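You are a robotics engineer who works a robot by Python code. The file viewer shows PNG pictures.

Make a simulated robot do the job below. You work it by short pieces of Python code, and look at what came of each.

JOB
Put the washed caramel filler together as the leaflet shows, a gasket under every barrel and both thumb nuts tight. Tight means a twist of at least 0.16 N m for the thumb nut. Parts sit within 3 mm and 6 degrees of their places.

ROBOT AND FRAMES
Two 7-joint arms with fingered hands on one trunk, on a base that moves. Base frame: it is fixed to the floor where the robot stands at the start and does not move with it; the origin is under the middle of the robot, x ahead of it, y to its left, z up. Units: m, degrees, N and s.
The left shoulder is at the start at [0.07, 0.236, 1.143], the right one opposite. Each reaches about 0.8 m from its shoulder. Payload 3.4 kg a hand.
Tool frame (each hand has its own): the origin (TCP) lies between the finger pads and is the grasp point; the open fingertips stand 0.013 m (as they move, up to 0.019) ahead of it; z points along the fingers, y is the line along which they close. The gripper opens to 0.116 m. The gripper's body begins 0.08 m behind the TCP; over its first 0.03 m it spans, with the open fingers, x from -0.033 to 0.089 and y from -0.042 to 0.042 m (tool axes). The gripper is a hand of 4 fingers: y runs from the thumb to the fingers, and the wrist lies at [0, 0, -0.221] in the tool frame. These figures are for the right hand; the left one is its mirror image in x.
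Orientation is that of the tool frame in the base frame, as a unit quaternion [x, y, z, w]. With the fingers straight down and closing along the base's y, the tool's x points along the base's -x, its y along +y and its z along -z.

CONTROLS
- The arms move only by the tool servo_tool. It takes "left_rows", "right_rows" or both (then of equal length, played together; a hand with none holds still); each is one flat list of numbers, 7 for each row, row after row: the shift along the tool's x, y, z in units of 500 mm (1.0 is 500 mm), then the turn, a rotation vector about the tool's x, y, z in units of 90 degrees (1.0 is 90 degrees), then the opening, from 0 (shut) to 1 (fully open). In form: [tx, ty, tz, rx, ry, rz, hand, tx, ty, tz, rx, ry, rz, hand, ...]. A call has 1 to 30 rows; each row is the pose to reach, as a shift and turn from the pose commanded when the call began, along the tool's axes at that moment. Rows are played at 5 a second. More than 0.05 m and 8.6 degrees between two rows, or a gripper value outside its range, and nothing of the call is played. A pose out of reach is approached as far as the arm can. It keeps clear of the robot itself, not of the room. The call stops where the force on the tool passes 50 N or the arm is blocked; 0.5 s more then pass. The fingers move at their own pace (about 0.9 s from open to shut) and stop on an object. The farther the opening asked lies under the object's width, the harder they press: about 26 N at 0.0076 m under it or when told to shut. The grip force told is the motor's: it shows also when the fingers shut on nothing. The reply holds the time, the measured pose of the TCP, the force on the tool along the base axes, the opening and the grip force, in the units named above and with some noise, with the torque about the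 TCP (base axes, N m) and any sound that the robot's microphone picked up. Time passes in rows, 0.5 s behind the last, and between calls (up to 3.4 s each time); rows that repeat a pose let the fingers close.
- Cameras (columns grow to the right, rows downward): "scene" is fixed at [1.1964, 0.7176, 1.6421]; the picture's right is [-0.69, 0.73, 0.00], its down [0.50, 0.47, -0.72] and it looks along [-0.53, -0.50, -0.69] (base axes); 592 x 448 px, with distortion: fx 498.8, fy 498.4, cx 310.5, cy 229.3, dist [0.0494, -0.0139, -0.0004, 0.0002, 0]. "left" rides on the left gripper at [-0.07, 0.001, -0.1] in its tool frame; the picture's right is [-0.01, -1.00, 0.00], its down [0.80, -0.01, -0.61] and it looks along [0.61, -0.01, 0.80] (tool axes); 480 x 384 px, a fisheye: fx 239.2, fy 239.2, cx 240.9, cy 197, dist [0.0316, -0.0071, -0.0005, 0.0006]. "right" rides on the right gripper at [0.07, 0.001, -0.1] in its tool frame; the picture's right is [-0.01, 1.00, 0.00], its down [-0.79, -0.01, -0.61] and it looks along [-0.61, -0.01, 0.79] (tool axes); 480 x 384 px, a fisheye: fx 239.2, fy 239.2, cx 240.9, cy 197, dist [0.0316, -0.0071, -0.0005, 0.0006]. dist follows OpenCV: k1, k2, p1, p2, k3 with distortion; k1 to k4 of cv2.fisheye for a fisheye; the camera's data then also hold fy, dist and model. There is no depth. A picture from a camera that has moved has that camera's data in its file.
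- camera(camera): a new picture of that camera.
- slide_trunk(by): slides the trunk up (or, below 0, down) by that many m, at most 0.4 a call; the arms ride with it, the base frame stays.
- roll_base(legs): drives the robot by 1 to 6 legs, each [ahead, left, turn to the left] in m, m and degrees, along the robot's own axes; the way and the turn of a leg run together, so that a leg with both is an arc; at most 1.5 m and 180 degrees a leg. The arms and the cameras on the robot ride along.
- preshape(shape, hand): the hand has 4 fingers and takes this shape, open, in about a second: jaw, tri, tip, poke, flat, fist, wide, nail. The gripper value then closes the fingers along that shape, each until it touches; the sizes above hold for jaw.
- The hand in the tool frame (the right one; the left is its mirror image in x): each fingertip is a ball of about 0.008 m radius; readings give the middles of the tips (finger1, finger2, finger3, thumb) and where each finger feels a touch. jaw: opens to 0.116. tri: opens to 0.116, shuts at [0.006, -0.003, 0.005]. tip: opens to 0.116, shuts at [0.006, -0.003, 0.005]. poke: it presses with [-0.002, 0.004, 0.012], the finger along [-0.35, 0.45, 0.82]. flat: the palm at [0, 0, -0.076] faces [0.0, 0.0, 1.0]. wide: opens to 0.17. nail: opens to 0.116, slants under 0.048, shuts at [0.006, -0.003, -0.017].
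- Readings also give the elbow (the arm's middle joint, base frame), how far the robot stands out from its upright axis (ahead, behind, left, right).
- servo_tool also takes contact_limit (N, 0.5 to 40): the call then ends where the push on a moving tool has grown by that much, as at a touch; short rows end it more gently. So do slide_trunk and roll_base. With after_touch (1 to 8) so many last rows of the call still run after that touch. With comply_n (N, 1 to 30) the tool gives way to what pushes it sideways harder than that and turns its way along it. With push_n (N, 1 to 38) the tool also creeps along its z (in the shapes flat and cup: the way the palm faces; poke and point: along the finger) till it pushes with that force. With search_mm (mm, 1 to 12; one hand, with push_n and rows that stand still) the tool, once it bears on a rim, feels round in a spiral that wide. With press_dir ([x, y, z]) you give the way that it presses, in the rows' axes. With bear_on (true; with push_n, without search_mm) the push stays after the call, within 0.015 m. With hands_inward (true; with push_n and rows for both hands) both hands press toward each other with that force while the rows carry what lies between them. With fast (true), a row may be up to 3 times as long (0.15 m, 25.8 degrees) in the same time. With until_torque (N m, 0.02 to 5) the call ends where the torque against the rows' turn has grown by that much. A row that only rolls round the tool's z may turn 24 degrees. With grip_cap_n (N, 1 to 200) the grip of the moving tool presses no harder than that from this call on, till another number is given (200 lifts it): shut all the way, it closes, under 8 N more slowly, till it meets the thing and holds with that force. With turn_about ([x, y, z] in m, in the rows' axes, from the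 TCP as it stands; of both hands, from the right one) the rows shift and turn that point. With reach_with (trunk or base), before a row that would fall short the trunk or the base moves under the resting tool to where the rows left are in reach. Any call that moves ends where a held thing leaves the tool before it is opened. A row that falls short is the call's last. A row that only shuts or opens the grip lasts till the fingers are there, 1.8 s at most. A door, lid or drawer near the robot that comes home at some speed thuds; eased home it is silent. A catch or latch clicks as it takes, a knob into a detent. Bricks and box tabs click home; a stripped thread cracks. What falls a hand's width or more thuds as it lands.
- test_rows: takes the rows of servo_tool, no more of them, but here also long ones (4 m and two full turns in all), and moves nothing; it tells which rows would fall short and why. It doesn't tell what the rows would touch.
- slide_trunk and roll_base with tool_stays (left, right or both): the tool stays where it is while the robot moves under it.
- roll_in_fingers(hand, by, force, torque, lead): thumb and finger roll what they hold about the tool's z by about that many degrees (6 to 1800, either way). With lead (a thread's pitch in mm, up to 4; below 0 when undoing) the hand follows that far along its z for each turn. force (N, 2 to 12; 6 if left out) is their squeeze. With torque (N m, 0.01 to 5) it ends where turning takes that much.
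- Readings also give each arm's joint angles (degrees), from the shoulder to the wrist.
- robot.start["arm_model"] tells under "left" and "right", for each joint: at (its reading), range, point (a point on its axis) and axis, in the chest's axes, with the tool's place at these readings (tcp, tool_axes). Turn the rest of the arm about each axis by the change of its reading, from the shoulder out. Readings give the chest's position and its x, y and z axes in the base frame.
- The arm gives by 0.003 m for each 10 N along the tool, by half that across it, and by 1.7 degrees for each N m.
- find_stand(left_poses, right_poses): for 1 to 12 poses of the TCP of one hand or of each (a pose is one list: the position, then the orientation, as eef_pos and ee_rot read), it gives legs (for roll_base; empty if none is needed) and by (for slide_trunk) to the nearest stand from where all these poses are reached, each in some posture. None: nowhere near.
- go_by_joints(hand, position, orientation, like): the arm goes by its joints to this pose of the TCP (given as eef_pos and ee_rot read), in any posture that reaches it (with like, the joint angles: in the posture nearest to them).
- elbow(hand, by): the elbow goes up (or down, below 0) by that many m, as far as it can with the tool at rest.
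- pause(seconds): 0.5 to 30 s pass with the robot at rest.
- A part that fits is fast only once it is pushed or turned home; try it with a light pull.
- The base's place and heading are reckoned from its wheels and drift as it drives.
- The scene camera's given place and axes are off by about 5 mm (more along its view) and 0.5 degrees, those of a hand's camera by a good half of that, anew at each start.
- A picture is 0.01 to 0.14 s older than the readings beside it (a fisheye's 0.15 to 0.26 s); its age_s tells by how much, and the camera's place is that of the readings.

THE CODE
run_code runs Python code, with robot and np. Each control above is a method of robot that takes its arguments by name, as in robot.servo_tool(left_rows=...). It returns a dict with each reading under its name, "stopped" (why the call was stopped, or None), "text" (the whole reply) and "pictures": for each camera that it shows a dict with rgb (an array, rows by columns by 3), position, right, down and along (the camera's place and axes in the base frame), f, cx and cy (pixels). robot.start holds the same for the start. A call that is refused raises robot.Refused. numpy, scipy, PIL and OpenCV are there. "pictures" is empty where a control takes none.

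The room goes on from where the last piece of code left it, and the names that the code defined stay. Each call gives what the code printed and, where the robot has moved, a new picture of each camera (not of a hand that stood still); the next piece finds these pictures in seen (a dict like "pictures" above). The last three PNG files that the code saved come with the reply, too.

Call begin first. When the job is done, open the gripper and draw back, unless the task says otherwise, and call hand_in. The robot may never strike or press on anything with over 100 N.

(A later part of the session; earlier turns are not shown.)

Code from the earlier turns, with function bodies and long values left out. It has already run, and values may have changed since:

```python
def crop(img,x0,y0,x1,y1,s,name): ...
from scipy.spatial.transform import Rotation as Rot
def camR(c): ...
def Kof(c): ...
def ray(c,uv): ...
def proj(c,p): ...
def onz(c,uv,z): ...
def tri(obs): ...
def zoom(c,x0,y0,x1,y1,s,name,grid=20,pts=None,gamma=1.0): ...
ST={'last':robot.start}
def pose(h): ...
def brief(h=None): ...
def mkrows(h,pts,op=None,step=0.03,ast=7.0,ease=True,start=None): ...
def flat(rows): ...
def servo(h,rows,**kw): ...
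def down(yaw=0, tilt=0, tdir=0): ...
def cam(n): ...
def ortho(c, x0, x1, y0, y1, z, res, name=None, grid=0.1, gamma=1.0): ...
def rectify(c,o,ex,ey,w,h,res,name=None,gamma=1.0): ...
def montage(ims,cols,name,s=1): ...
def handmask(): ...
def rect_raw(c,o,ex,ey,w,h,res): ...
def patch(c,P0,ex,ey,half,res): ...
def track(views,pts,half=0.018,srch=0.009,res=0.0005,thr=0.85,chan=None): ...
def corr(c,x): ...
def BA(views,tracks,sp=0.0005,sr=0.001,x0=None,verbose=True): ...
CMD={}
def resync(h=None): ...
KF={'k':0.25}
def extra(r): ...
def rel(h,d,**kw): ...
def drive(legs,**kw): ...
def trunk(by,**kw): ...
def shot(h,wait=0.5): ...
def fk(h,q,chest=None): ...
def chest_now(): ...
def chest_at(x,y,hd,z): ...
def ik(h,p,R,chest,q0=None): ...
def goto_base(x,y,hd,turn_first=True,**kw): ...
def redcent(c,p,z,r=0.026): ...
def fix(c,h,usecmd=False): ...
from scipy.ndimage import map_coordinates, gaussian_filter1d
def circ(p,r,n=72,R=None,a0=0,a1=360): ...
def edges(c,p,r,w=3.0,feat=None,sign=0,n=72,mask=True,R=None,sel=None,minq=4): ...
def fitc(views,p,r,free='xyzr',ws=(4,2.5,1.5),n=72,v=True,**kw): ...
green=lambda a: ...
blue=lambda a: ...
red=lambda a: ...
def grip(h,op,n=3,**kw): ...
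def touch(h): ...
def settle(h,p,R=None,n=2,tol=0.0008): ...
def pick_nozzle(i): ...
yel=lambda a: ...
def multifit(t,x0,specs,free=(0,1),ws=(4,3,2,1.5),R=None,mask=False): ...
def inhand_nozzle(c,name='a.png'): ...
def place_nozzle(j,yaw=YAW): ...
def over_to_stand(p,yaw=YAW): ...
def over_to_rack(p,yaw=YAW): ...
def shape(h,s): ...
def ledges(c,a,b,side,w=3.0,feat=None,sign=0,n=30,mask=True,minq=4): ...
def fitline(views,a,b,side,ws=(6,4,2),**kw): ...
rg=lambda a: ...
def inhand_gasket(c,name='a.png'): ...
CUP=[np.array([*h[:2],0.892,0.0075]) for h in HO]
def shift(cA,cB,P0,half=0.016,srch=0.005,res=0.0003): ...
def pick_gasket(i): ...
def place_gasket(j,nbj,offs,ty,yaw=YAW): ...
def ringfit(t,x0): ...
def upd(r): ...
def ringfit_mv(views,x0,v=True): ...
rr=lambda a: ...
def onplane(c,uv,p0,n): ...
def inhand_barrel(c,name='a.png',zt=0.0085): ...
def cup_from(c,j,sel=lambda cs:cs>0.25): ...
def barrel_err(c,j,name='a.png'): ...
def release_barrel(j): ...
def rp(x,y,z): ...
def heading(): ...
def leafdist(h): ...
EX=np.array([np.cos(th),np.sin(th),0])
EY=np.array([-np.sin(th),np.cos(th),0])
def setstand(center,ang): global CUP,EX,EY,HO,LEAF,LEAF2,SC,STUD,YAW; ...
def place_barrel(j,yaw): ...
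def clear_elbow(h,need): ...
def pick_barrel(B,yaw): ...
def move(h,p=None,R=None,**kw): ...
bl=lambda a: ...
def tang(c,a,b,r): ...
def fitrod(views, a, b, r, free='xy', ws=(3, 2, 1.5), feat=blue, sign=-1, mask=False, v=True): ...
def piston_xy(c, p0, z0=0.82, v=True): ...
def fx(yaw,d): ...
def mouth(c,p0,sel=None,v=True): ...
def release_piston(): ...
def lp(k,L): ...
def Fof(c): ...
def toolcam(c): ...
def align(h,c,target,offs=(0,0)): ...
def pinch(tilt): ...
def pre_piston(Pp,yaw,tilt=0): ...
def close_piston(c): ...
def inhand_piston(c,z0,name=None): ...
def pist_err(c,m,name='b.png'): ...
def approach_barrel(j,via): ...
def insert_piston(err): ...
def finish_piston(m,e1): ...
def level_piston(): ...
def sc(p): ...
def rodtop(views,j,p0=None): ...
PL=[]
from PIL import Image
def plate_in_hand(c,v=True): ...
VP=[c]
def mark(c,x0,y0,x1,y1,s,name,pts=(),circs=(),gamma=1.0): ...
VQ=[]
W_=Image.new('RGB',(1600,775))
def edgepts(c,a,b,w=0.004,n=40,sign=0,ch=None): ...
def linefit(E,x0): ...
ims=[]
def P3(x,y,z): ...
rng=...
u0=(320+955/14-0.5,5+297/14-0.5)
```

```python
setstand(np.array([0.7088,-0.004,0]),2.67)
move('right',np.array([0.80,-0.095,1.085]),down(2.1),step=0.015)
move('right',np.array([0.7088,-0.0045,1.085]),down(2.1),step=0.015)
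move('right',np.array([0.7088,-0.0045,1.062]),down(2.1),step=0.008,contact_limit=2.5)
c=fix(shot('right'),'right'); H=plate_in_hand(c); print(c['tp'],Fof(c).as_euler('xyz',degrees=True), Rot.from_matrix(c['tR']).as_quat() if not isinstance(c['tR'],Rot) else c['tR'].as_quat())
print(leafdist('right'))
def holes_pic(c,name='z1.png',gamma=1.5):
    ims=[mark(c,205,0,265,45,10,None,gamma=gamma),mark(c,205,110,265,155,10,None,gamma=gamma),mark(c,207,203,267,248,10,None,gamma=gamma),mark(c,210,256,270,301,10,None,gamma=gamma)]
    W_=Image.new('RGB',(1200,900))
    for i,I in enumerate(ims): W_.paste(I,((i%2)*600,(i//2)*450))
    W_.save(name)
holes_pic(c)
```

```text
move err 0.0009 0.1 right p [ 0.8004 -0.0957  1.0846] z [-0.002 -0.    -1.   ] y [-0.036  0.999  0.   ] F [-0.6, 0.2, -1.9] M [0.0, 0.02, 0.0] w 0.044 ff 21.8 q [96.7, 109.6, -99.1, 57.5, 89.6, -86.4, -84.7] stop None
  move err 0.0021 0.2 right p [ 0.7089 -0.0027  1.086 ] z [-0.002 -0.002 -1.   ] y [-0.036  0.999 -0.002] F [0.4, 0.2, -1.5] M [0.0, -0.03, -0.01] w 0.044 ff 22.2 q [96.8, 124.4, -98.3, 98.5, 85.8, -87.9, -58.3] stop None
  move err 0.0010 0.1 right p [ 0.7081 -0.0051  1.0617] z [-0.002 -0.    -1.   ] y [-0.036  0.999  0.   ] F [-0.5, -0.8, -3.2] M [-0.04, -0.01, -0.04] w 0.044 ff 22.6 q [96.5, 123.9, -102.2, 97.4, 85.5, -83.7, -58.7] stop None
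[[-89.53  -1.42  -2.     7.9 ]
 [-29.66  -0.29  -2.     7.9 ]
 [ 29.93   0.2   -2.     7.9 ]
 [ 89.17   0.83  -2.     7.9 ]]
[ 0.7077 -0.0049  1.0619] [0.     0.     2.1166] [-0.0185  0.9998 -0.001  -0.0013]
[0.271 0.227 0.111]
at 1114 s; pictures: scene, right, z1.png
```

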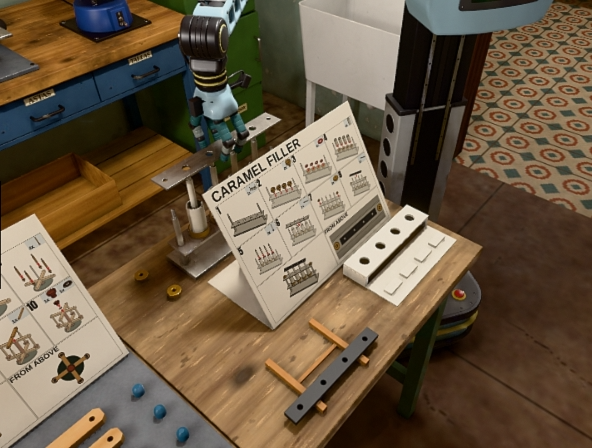

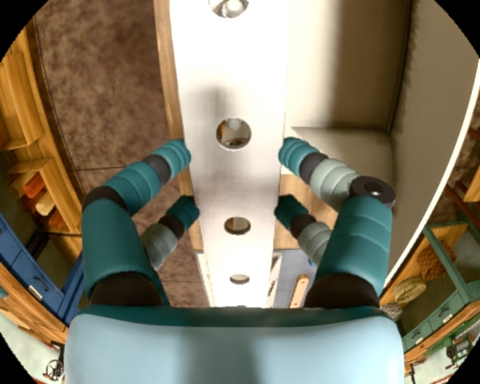

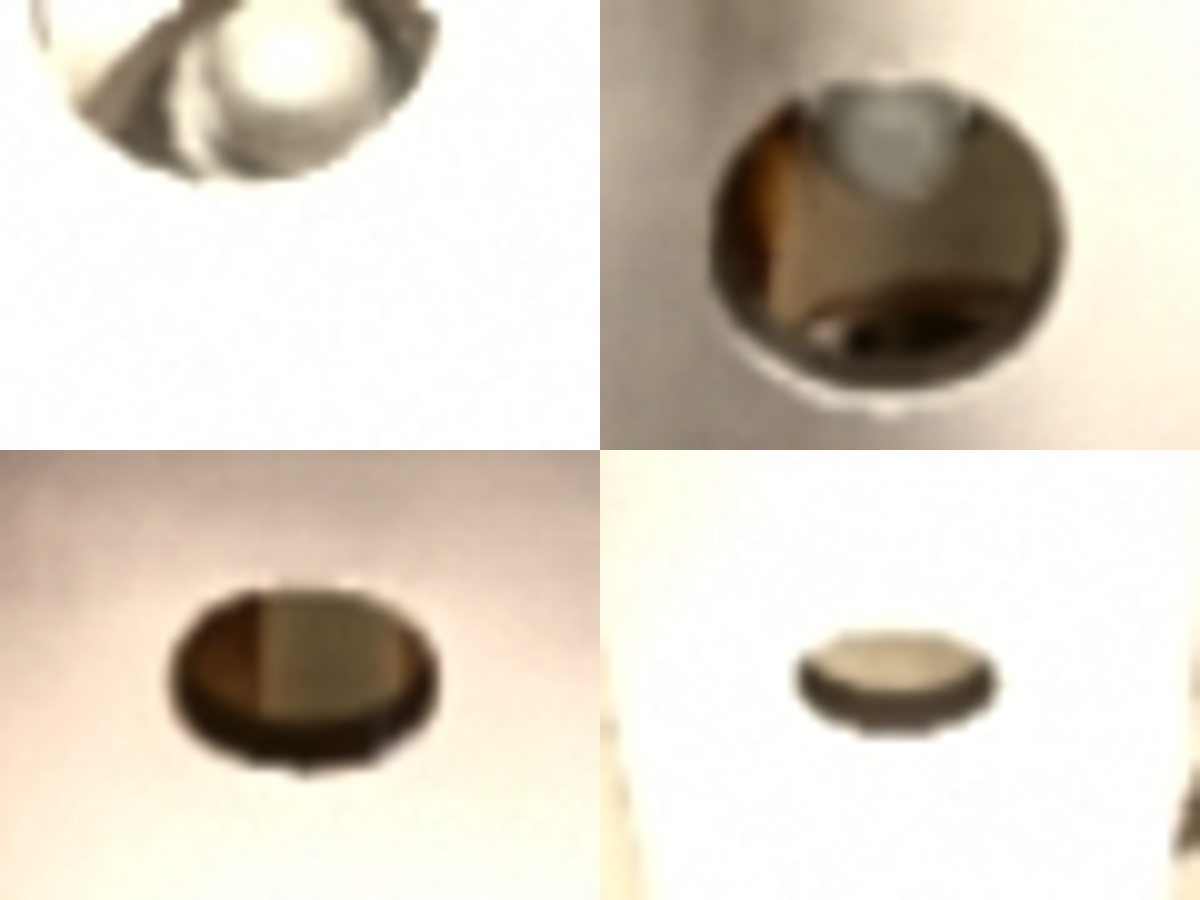

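```python
tc=toolcam(c)
for uv in ((233.5,4.6),(233.7,124.0)):
    for z in (-0.016,-0.018,-0.020):
        print(uv,z,np.round(onz(tc,uv,z)*1000,2))
# plate side edges in hand
def plate_edges(c):
    tc=toolcam(c); out=[]
    for s,xr in ((-1,(-0.10,-0.028)),(1,(-0.10,-0.028))):
        E=edgepts(tc,[xr[0],s*0.024,-0.002],[xr[1],s*0.024,-0.002],w=0.004,n=60,sign=-s,ch=2)
        E2=edgepts(tc,[0.035,s*0.024,-0.002],[0.12,s*0.024,-0.002],w=0.004,n=40,sign=-s,ch=2)
        out.append(linefit(np.vstack([E,E2]),0))
    return np.array(out)
print(np.round(plate_edges(c),4))
# leaflet base edge
for cc in [VP[1]]+VQ+[c]:
    pos=cc['position']
    xr=(max(0.5,pos[0]-0.02),min(0.79,pos[0]+0.1))
    x0=xr[0]-SC[0]; x1=xr[1]-SC[0]
    E=edgepts(cc,P3(x0,0.068,0.821),P3(x1,0.068,0.821),w=0.012,n=80,sign=1,ch=2)
    try: print(np.round(linefit(E,0.709),4))
    except Exception as e: print(e)
montage([ortho(cc,0.52,0.90,-0.14,0.14,0.821,0.0005,None,grid=0.02) for cc in (VQ[0],VQ[3],c)],3,'z1.png')
```

```text
(233.5, 4.6) -0.016 [-89.11   0.29 -16.  ]
(233.5, 4.6) -0.018 [-89.39   0.24 -18.  ]
(233.5, 4.6) -0.02 [-89.66   0.2  -20.  ]
(233.7, 124.0) -0.016 [-29.34  -0.6  -16.  ]
(233.7, 124.0) -0.018 [-28.61  -0.66 -18.  ]
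(233.7, 124.0) -0.02 [-27.87  -0.72 -20.  ]
[[-1.0046 -0.0257  0.0007 78.    ]
 [ 0.6982  0.0232  0.0002 79.    ]]
[ 3.3409  0.0635  0.0002 39.    ]
[ 3.1995  0.0647  0.0002 37.    ]
[ 3.205   0.0633  0.0002 43.    ]
[ 3.257   0.0646  0.0002 35.    ]
[-0.922  0.068  0.001 48.   ]
[3.7868 0.0658 0.0001 4.    ]
at 1114 s; pictures: z1.png
```

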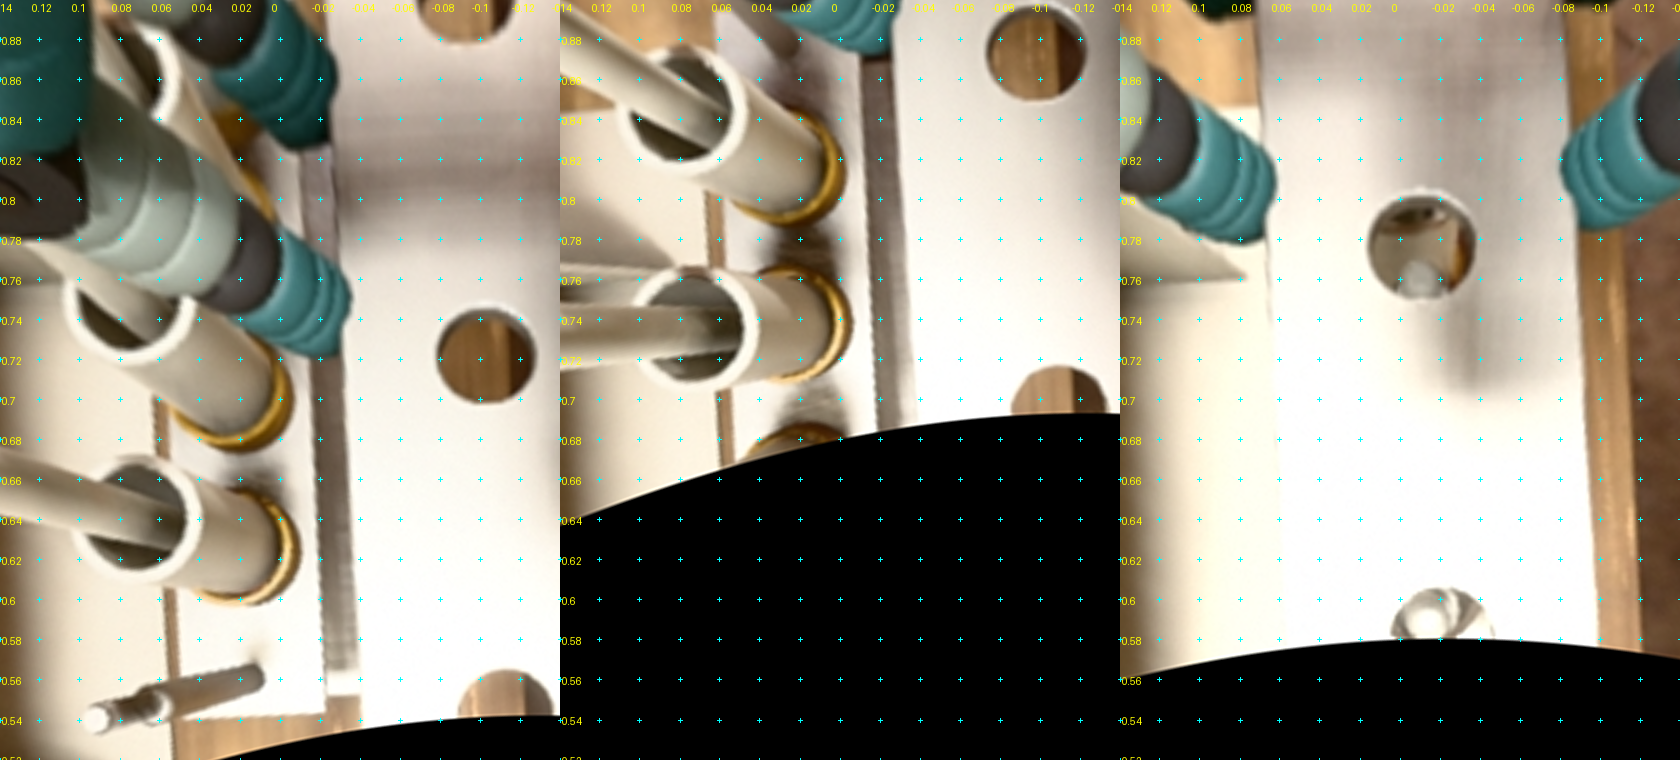

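```python
KF['k']=0
rel('right',EY*0.0008+np.array([0,0,-0.004]))
rel('right',np.array([0,0,-0.0145]),step=0.003,contact_limit=2.5)
c=fix(shot('right'),'right'); H=plate_in_hand(c); print(c['tp'],Fof(c).as_euler('xyz',degrees=True))
holes_pic(c)
```

```text
move err 0.0017 0.1 right p [ 0.7071 -0.0042  1.058 ] z [-0.002 -0.    -1.   ] y [-0.036  0.999  0.   ] F [0.0, 0.5, -1.6] M [-0.01, 0.01, 0.03] w 0.044 ff 21.9 q [96.4, 123.7, -102.9, 97.5, 85.4, -83.0, -58.4] stop None
  move err 0.0014 0.1 right p [ 0.7075 -0.0037  1.044 ] z [-0.002 -0.    -1.   ] y [-0.036  0.999  0.   ] F [0.1, 0.5, -2.5] M [0.02, 0.01, -0.01] w 0.044 ff 22.3 q [96.3, 123.1, -105.4, 96.6, 85.3, -80.3, -58.4] stop None
[[-89.38  -1.04  -2.     7.9 ]
 [-29.64  -0.06  -2.     7.9 ]
 [ 30.12   0.35  -2.     7.9 ]
 [ 89.32   0.82  -2.     7.9 ]]
[ 0.7085 -0.0035  1.0441] [0.     0.     2.0541]
at 1117 s; pictures: scene, right, z1.png
```

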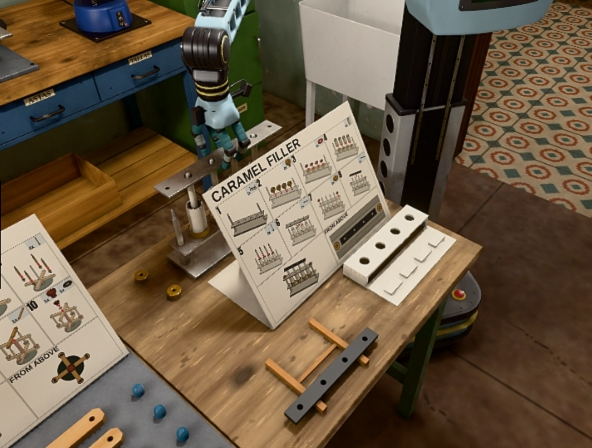

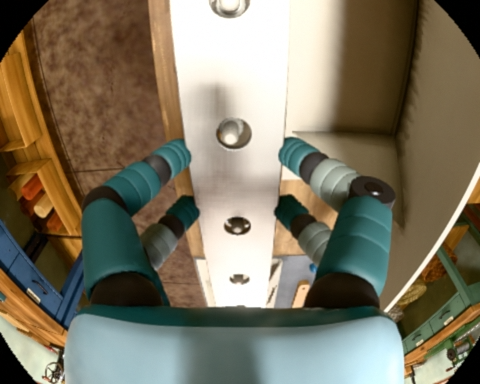

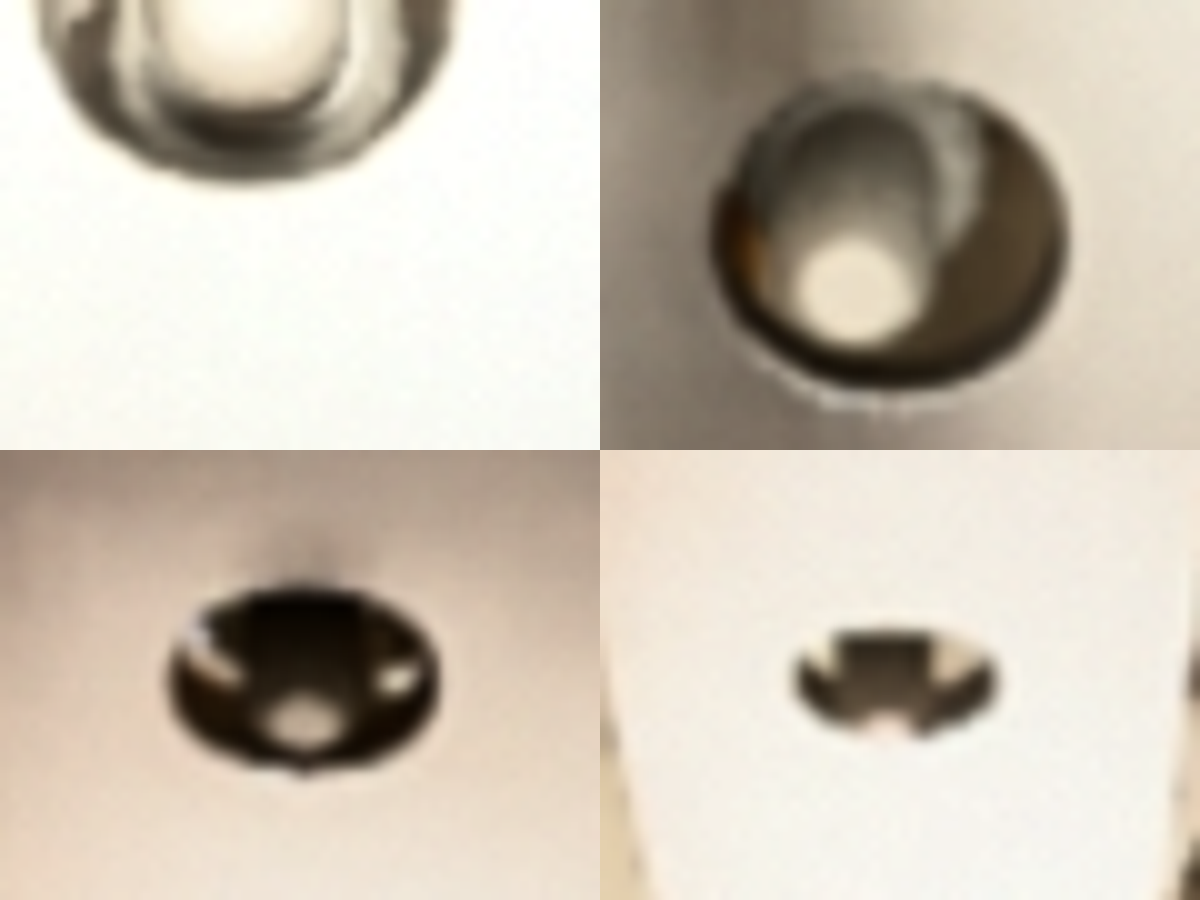

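```python
rel('right',EX*0.0007-EY*0.0006+np.array([0,0,-0.002]))
try:
    rel('right',np.array([0,0,-0.022]),step=0.002,contact_limit=2.0)
except Exception as e: print('EXC',e)
brief('right')
c=fix(shot('right'),'right'); print(c['tp'],Fof(c).as_euler('xyz',degrees=True), ST['last'].get('right_mean force'), ST['last']['right_moment'])
holes_pic(c)
```

```text
move err 0.0020 0.1 right p [ 0.7091 -0.0024  1.0409] z [-0.002 -0.    -1.   ] y [-0.036  0.999  0.   ] F [0.7, 0.3, -3.0] M [-0.01, 0.03, -0.02] w 0.044 ff 22.1 q [96.3, 123.0, -105.8, 96.4, 85.4, -80.0, -58.5] stop None
  !! stopped in row 6 (right hand): the force on the tool changed by as much as was asked; the commanded pose now lies on the row's line, as far along as the tool got []
  move err 0.0188 0.1 right p [ 0.71   -0.0047  1.0383] z [-0.002 -0.    -1.   ] y [-0.036  0.999  0.   ] F [-0.1, 0.2, -0.9] M [-0.01, -0.01, -0.01] w 0.044 ff 21.8 q [96.1, 122.9, -106.2, 96.1, 85.4, -79.3, -58.6] stop stopped in row 6 (right hand): the force on the tool changed by as much as was asked; the commanded pose now lies on the row's line, as far along as the tool got
right p [ 0.71   -0.0047  1.0383] z [-0.002 -0.    -1.   ] y [-0.036  0.999  0.   ] F [-0.1, 0.2, -0.9] M [-0.01, -0.01, -0.01] w 0.044 ff 21.8 q [96.1, 122.9, -106.2, 96.1, 85.4, -79.3, -58.6] stop stopped in row 6 (right hand): the force on the tool changed by as much as was asked; the commanded pose now lies on the row's line, as far along as the tool got
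[ 0.7087 -0.0045  1.039 ] [0.     0.     2.1459] [0.04, -0.1, -1.13] [0.02, -0.05, -0.01]
at 1120 s; pictures: scene, right, z1.png
```

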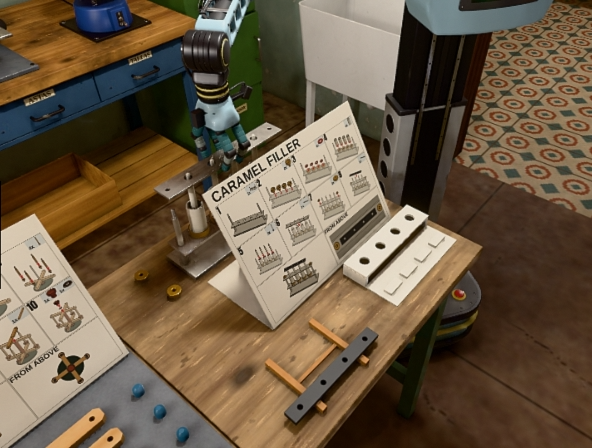

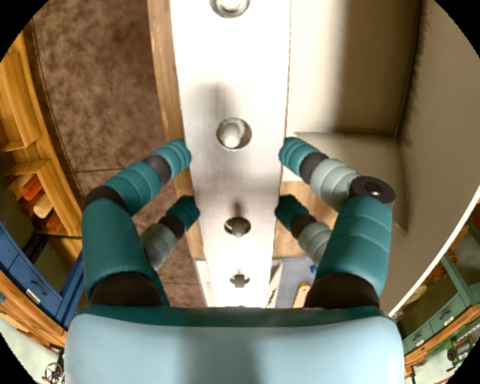

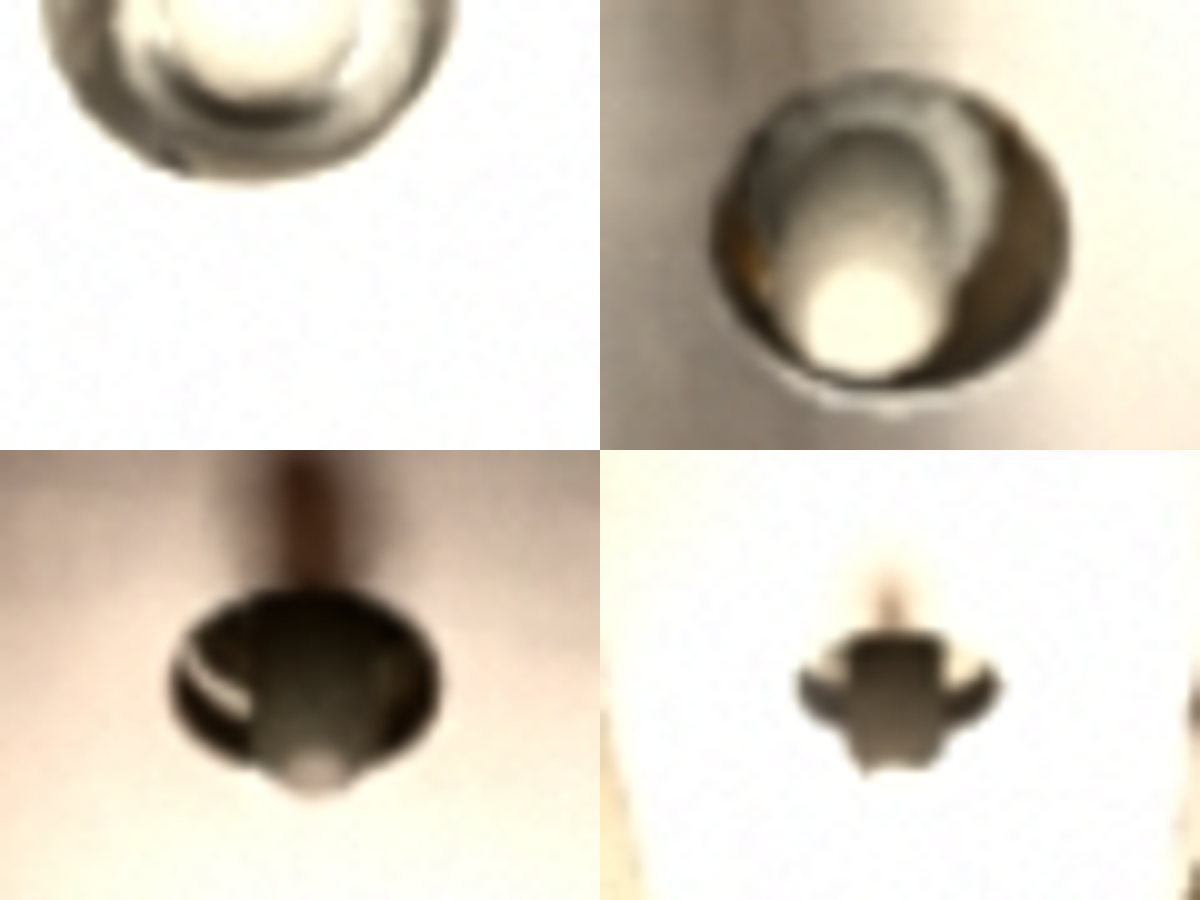

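```python
def meanFM(n=6,s=0.5):
    Fs=[];Ms=[];Ps=[]
    for i in range(n):
        r=robot.pause(seconds=s); upd(r); Fs.append(r['right_mean force']); Ms.append(r['right_moment']); Ps.append(r['right_eef_pos'])
    return np.mean(Fs,0),np.mean(Ms,0),np.mean(Ps,0)
print(meanFM(8))
tc=toolcam(c)
for uv in ((205+26.3-0.5,1.5),(205+26.3-0.5,110+32-0.5),(207+31.6-0.5,203+32.2-0.5),(210+29.6-0.5,256+32.6-0.5)):
    print([np.round(onz(tc,uv,z)[:2]*1000,2) for z in (0.004,0.006,0.008)])
print('shoulder2',np.round(fitc([tc],np.array([-0.030,-0.001,-0.006]),0.006,free='xyr',feat=blue,sign=-1,ws=(2,1.5,1.5))*1000,2))
H=plate_in_hand(c)
print(np.round(fitc([tc],np.array([-0.030,-0.0003,-0.002]),0.0079,free='xyr',feat=blue,sign=1,ws=(2,1.5,1.5))*1000,2))
```

```text
(array([-0.0488,  0.0775, -0.6337]), array([ 0.0025, -0.0262, -0.0025]), array([ 0.7081, -0.0049,  1.0392]))
[array([-87.62,  -0.25]), array([-87.32,  -0.19]), array([-87.03,  -0.13])]
[array([-28.32,  -1.5 ]), array([-29.23,  -1.41]), array([-30.13,  -1.32])]
[array([31.7 ,  0.93]), array([29.58,  0.97]), array([27.46,  1.01])]
[array([93.9 ,  0.74]), array([90.52,  0.79]), array([87.14,  0.83])]
fit [-0.0296 -0.0014 -0.006   0.0058] n 50 med px 0.24
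shoulder2 [-29.58  -1.37  -6.     5.85]
[[-89.46  -1.    -2.     7.9 ]
 [-30.    -0.43  -2.     7.9 ]
 [ 30.33   0.44  -2.     7.9 ]
 [ 90.3    0.92  -2.     7.9 ]]
fit [-0.0298 -0.0004 -0.002   0.0083] n 75 med px 0.22
[-29.76  -0.35  -2.     8.25]
at 1124 s; pictures: scene
```

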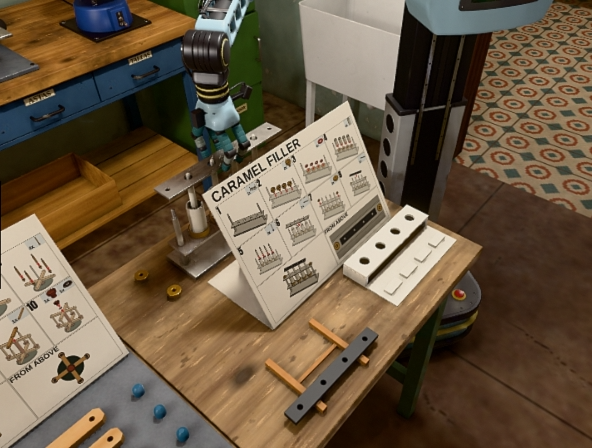

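```python
rel('right',np.array([0,0,-0.0012]),step=0.0006)
print(meanFM(10))
c=fix(shot('right'),'right'); holes_pic(c); print(touch('right'))
```

```text
move err 0.0037 0.1 right p [ 0.7067 -0.0033  1.0382] z [ 0.  0. -1.] y [-0.036  0.999  0.   ] F [-0.5, 0.5, 1.4] M [0.0, -0.02, -0.03] w 0.044 ff 22.2 q [96.0, 123.1, -106.3, 96.6, 85.3, -79.0, -58.4] stop None
(array([ 0.019, -0.167,  1.328]), array([ 0.018, -0.08 , -0.001]), array([ 0.7066, -0.0033,  1.0382]))
{'right_touch': [[0.0181, 0.0238, 0.0045], [-0.0194, 0.0235, 0.0044], [-0.019, -0.0234, 0.0043], [0.0196, -0.0244, 0.0044]]}
at 1131 s; pictures: scene, z1.png
```

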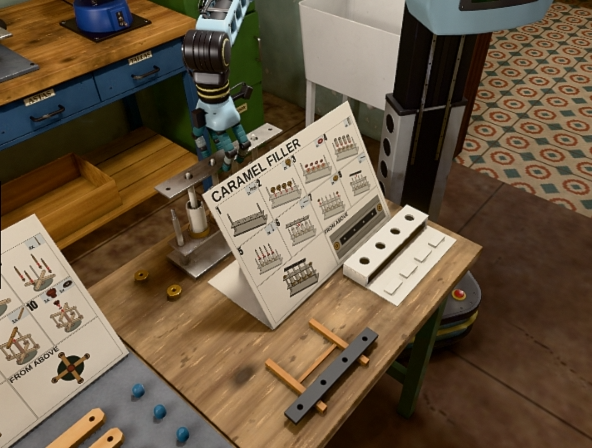

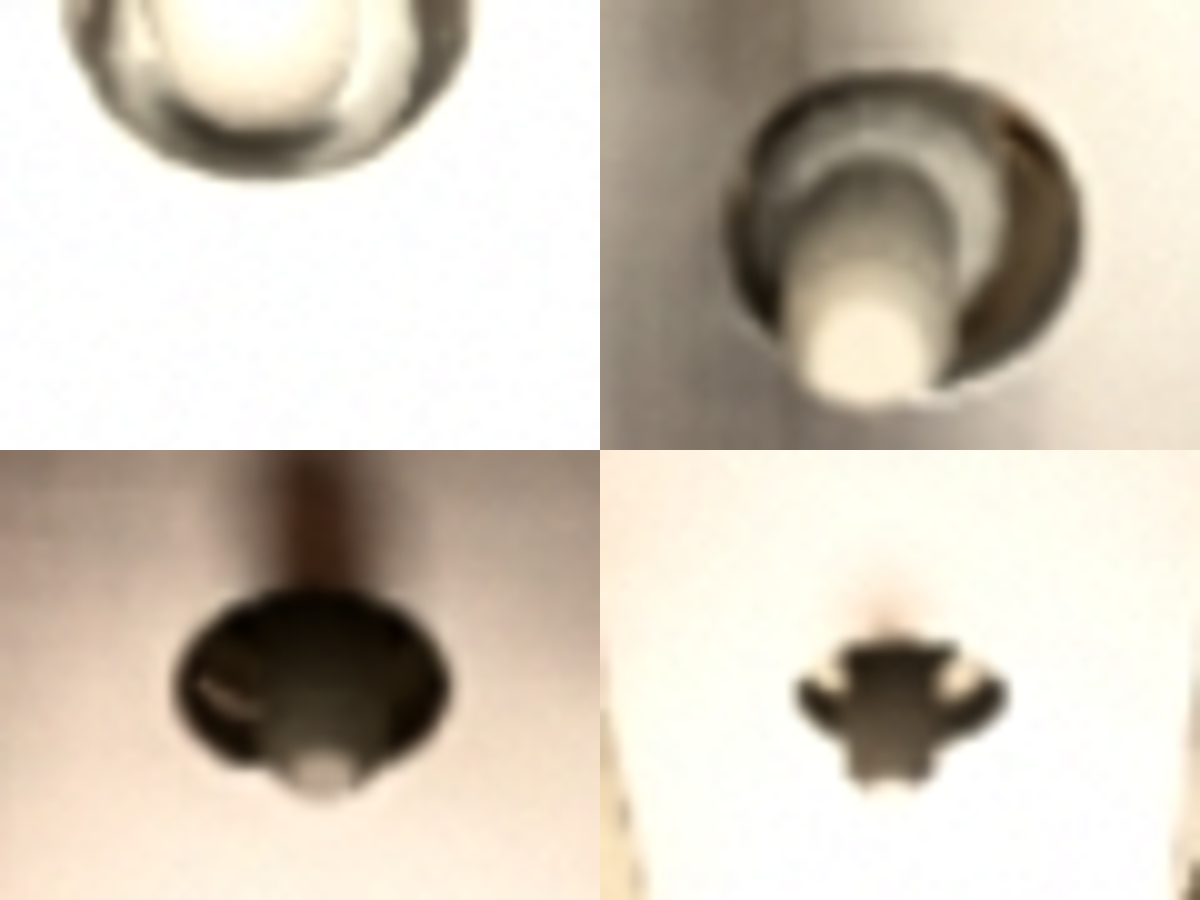

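```python
print(CMD['right'])
rel('right',np.array([0,0,0.0035]),step=0.001)
rel('right',-EX*0.0005+EY*0.0003,step=0.001)
print(meanFM(4))
c=fix(shot('right'),'right'); holes_pic(c); H=plate_in_hand(c); print(CMD['right'])
```

```text
(array([ 0.71  , -0.0047,  1.0371]), Rotation.from_matrix(array([[-0.9994, -0.036 , -0.002 ],
                            [-0.036 ,  0.9994, -0.    ],
                            [ 0.002 ,  0.    , -1.    ]])))
  move err 0.0020 0.0 right p [ 0.7082 -0.0049  1.0397] z [-0.002 -0.    -1.   ] y [-0.036  0.999  0.   ] F [0.4, -0.4, -1.8] M [0.04, 0.01, 0.0] w 0.044 ff 21.7 q [95.9, 123.0, -105.9, 96.4, 85.5, -79.6, -58.5] stop None
  move err 0.0013 0.0 right p [ 0.7085 -0.0049  1.0399] z [-0.002 -0.    -1.   ] y [-0.036  0.999  0.   ] F [-1.1, 0.2, -1.1] M [-0.01, 0.01, 0.02] w 0.044 ff 21.7 q [95.9, 122.9, -105.8, 96.3, 85.5, -79.6, -58.5] stop None
(array([-0.1875,  0.0125, -1.7875]), array([ 0.015 , -0.0075,  0.    ]), array([ 0.7089, -0.0043,  1.0402]))
[[-89.36  -0.68  -2.     7.9 ]
 [-29.68   0.49  -2.     7.9 ]
 [ 30.26   0.84  -2.     7.9 ]
 [ 89.91   1.57  -2.     7.9 ]]
(array([ 0.7095, -0.0044,  1.0406]), Rotation.from_matrix(array([[-0.9994, -0.036 , -0.002 ],
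                            [-0.036 ,  0.9994, -0.    ],
                            [ 0.002 ,  0.    , -1.    ]])))
at 1135 s; pictures: scene, right, z1.png
```

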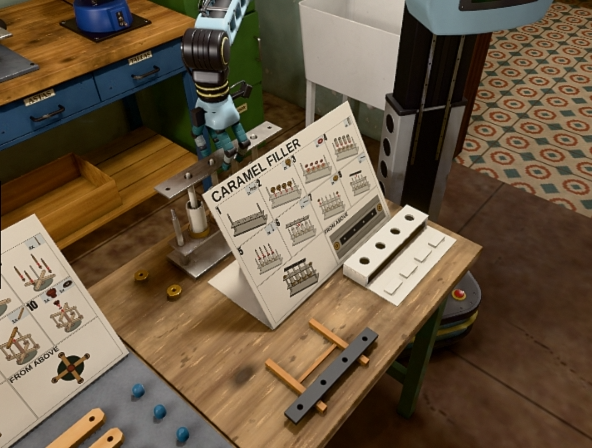

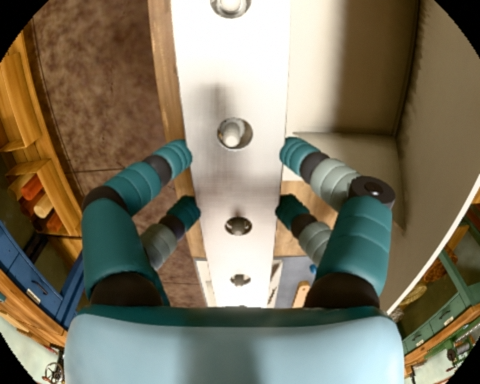

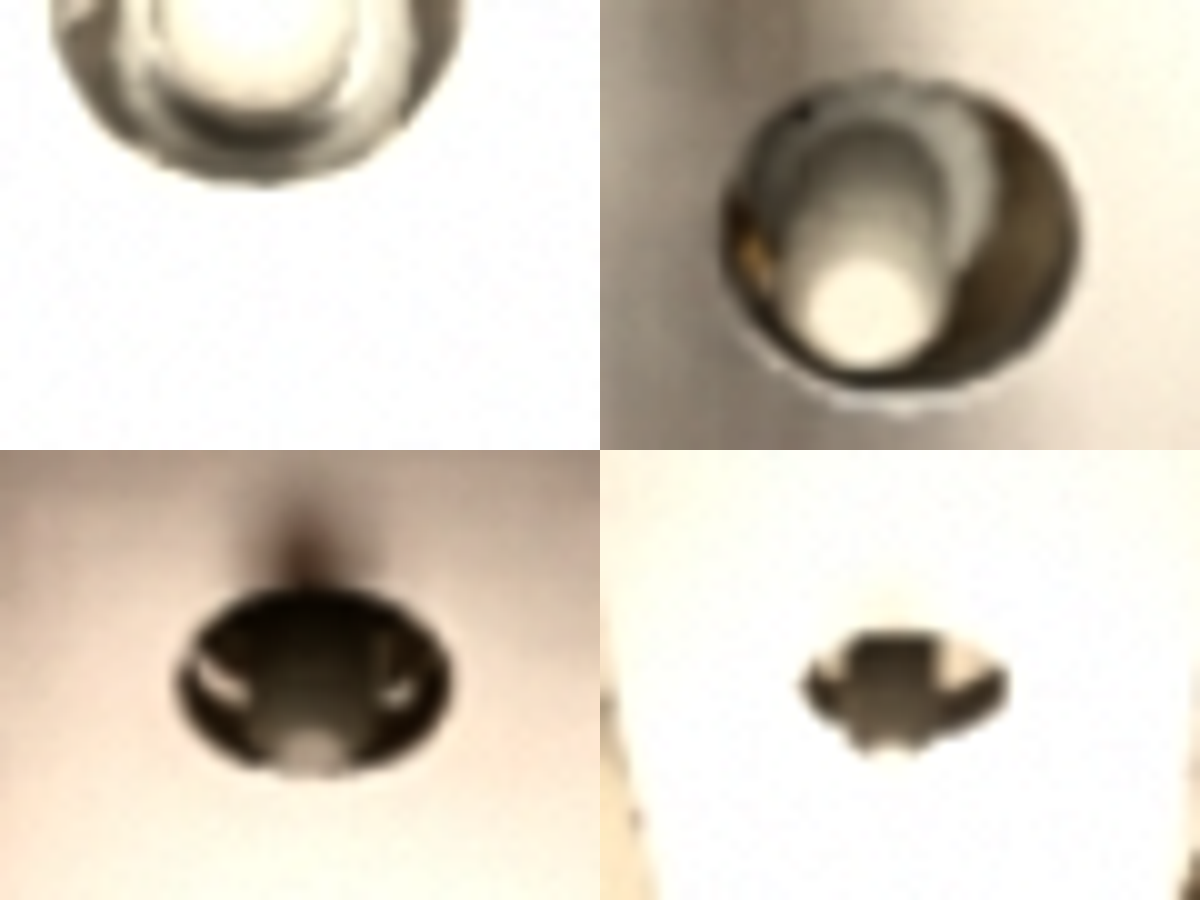

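```python
rel('right',-EX*0.0007-EY*0.0006,step=0.001)
try:
    rel('right',np.array([0,0,-0.014]),step=0.0015,contact_limit=2.0)
except Exception as e: print('EXC',e)
print(meanFM(4))
c=fix(shot('right'),'right'); holes_pic(c)
```

```text
move err 0.0007 0.0 right p [ 0.7085 -0.0044  1.0405] z [-0.002 -0.    -1.   ] y [-0.036  0.999  0.   ] F [-0.1, -0.1, -2.0] M [-0.02, -0.03, 0.01] w 0.044 ff 22.1 q [95.8, 123.2, -105.6, 96.7, 85.5, -79.7, -58.4] stop None
  !! stopped in row 7 (right hand): the force on the tool changed by as much as was asked; the commanded pose now lies on the row's line, as far along as the tool got []
  move err 0.0109 0.2 right p [ 0.7063 -0.005   1.0372] z [-0.006 -0.    -1.   ] y [-0.036  0.999  0.   ] F [0.7, -0.9, -0.5] M [-0.01, 0.08, 0.04] w 0.044 ff 22.1 q [95.6, 122.9, -106.5, 96.4, 85.7, -78.9, -58.4] stop stopped in row 7 (right hand): the force on the tool changed by as much as was asked; the commanded pose now lies on the row's line, as far along as the tool got
(array([ 0.37  ,  0.0775, -0.505 ]), array([-0.005 ,  0.13  ,  0.0075]), array([ 0.7063, -0.0049,  1.0372]))
at 1140 s; pictures: scene, right, z1.png
```

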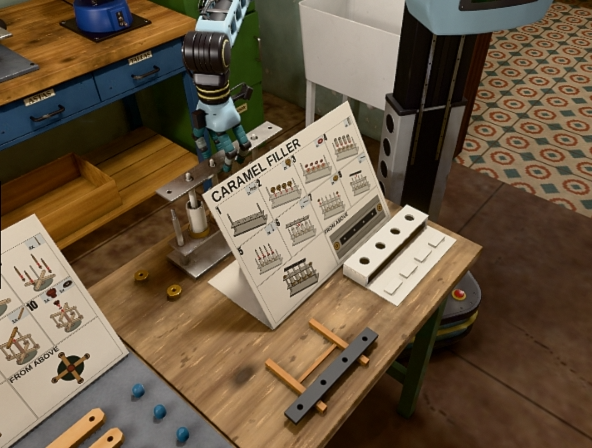

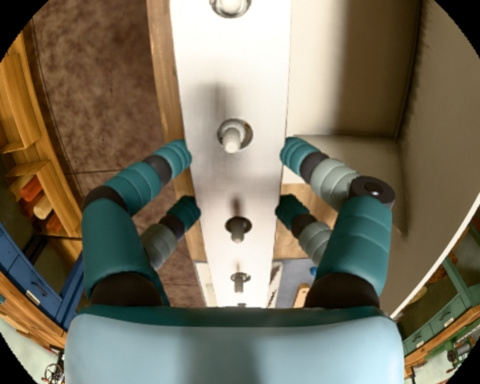

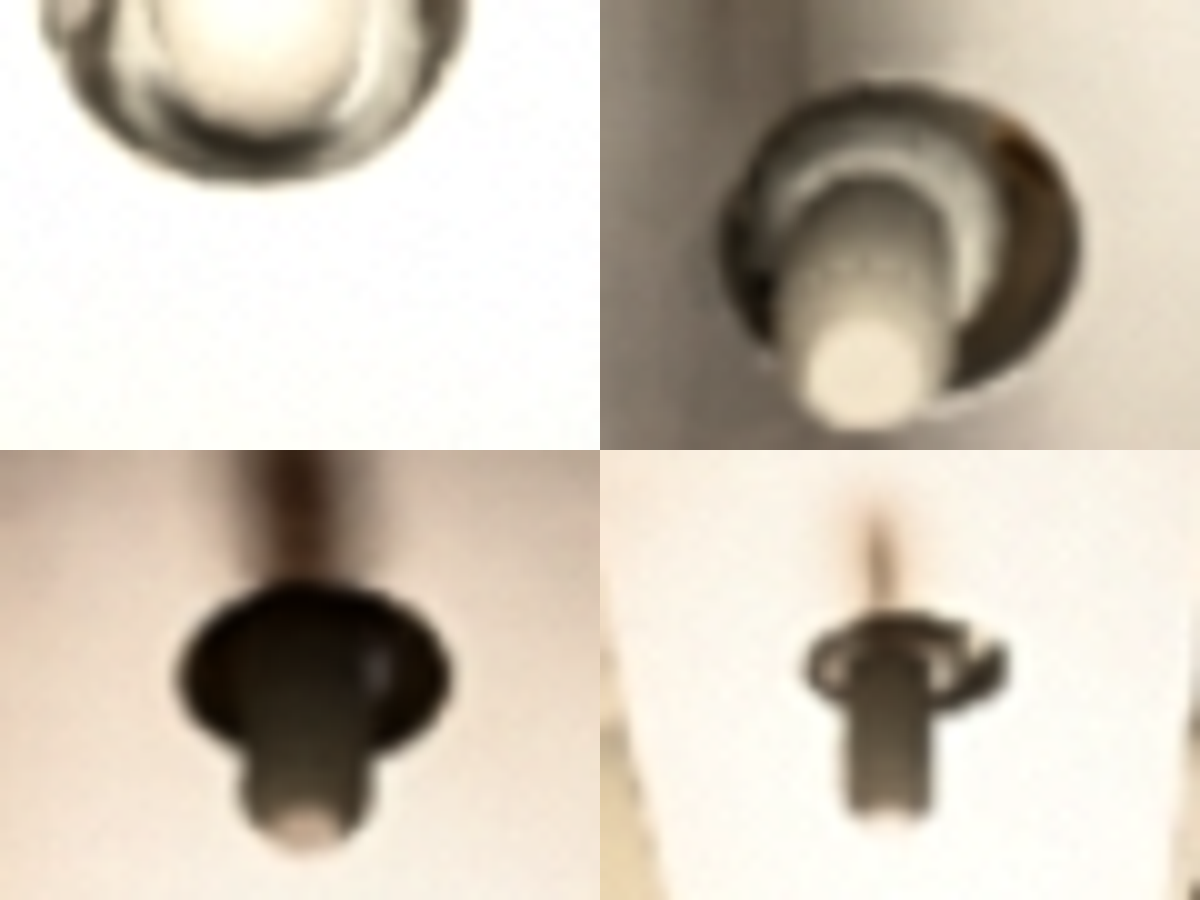

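```python
p0,R0_=CMD['right']; Rflat=R0_
move('right',p0.copy(),Rot.from_rotvec(EY*np.radians(1.9))*R0_,ast=0.5)
print(meanFM(3))
rel('right',EX*0.0014,step=0.0007)
c=fix(shot('right'),'right'); holes_pic(c,'z0.png')
try:
    rel('right',np.array([0,0,-0.008]),step=0.001,contact_limit=2.0)
except Exception as e: print('EXC',e)
print(meanFM(4))
c=fix(shot('right'),'right'); holes_pic(c)
```

```text
move err 0.0027 0.8 right p [ 0.7088 -0.005   1.0362] z [-0.026 -0.    -1.   ] y [-0.036  0.999  0.   ] F [0.2, 0.3, -1.3] M [0.01, -0.02, -0.01] w 0.044 ff 22.3 q [95.6, 121.9, -106.5, 94.7, 86.8, -79.7, -59.3] stop None
(array([-0.1067,  0.0033, -1.64  ]), array([ 0.0167,  0.01  , -0.0167]), array([ 0.7086, -0.0047,  1.0361]))
  move err 0.0027 0.5 right p [ 0.7087 -0.0035  1.0351] z [-0.03  -0.003 -1.   ] y [-0.036  0.999 -0.001] F [-0.1, 0.7, -2.2] M [0.0, 0.01, 0.03] w 0.044 ff 21.9 q [95.7, 121.5, -106.7, 94.2, 87.0, -79.7, -59.3] stop None
  move err 0.0016 0.5 right p [ 0.7092 -0.0045  1.0291] z [-0.03  -0.001 -1.   ] y [-0.036  0.999  0.001] F [-0.1, -0.2, -1.3] M [-0.03, -0.04, 0.03] w 0.0439 ff 22.1 q [95.6, 121.3, -108.0, 93.8, 87.0, -78.3, -59.6] stop None
(array([-0.0825, -0.0125, -1.8225]), array([0.0075, 0.005 , 0.0025]), array([ 0.7091, -0.0047,  1.029 ]))
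at 1150 s; pictures: scene, right, z0.png, z1.png
```

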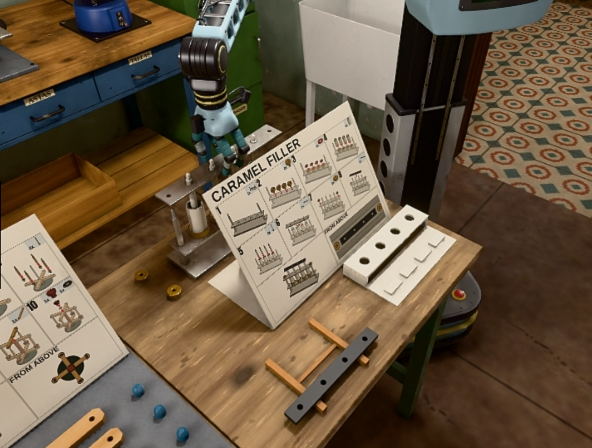

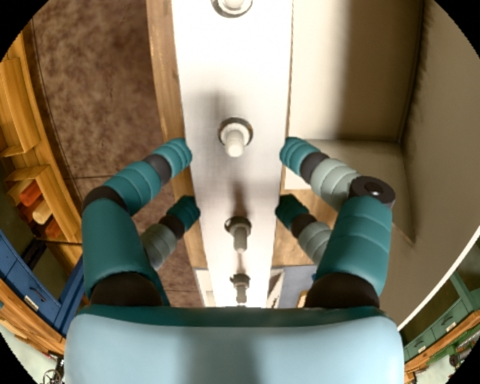

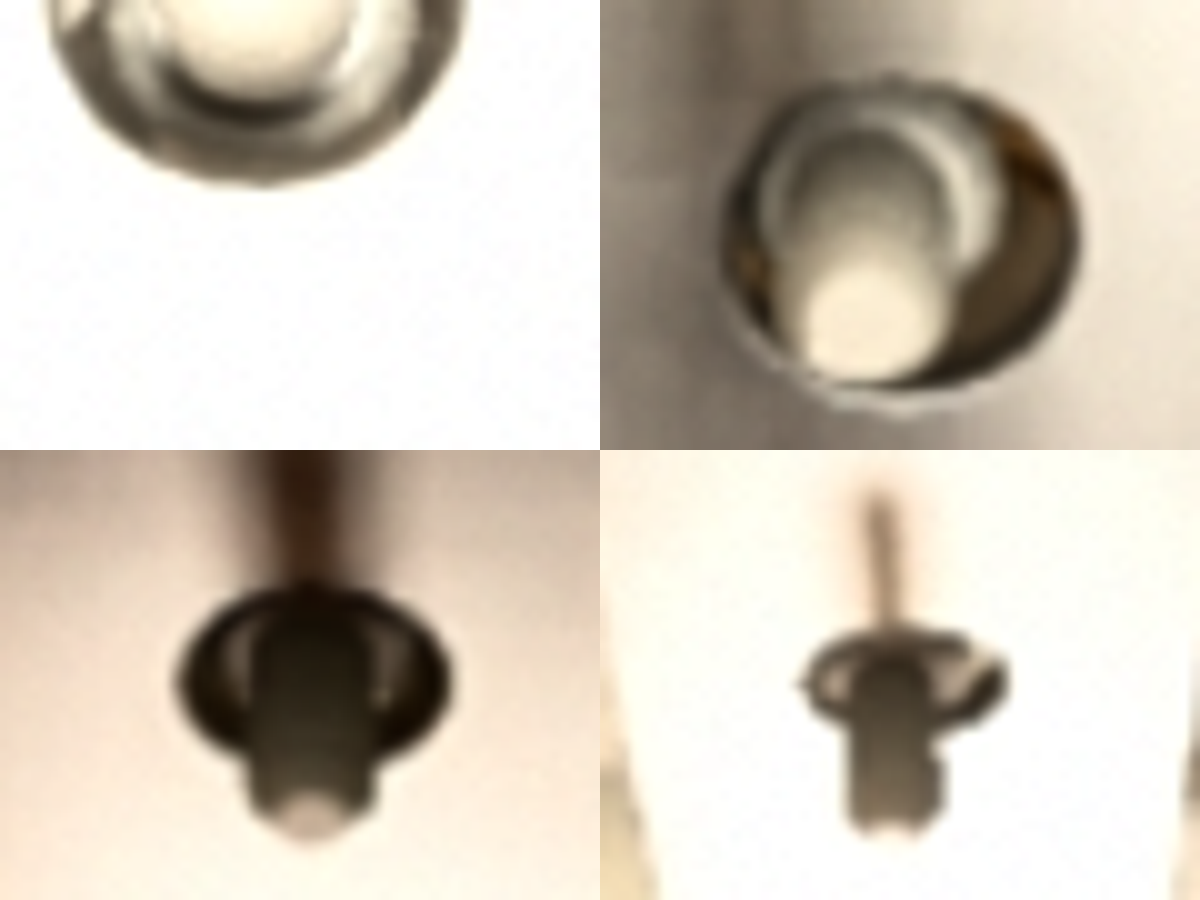

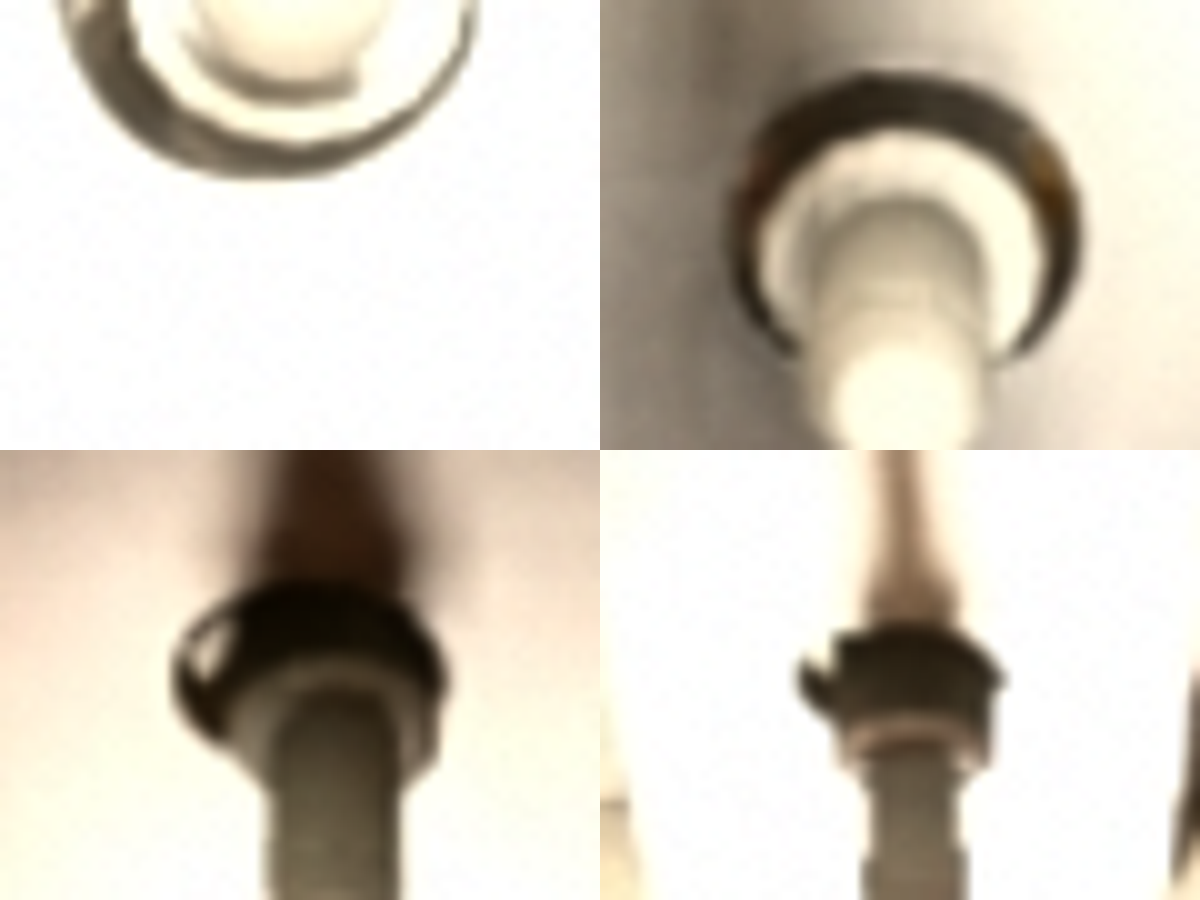

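```python
p0,_=CMD['right']
move('right',p0+np.array([0,0.0006,-0.004]),Rflat,ast=0.5,contact_limit=2.5)
p0,_=CMD['right']
try:
    move('right',np.array([p0[0]-0.0004,p0[1],0.9985]),Rflat,step=0.003,contact_limit=2.0)
except Exception as e: print('EXC',e)
print(meanFM(4),CMD['right'][0])
c=fix(shot('right'),'right'); holes_pic(c)
mark(c,170,0,310,310,3.5,'z0.png',gamma=1.5)
```

```text
move err 0.0020 0.3 right p [ 0.709  -0.0034  1.024 ] z [-0.002  0.002 -1.   ] y [-0.036  0.999  0.002] F [0.9, 0.6, -1.2] M [-0.03, 0.01, -0.02] w 0.0439 ff 22.3 q [95.4, 122.0, -108.6, 95.3, 85.9, -76.3, -58.6] stop None
  move err 0.0023 0.4 right p [ 0.709  -0.0031  0.9975] z [-0.     0.002 -1.   ] y [-0.036  0.999  0.002] F [0.3, -0.1, -2.5] M [0.0, 0.03, 0.02] w 0.0439 ff 21.9 q [95.4, 120.6, -113.4, 93.6, 85.9, -71.2, -58.5] stop None
(array([ 0.075 , -0.1725, -1.8675]), array([-0.015 ,  0.005 , -0.0125]), array([ 0.7089, -0.0032,  0.9974])) [ 0.7073 -0.0043  0.9985]
at 1156 s; pictures: scene, right, z1.png, z0.png
```

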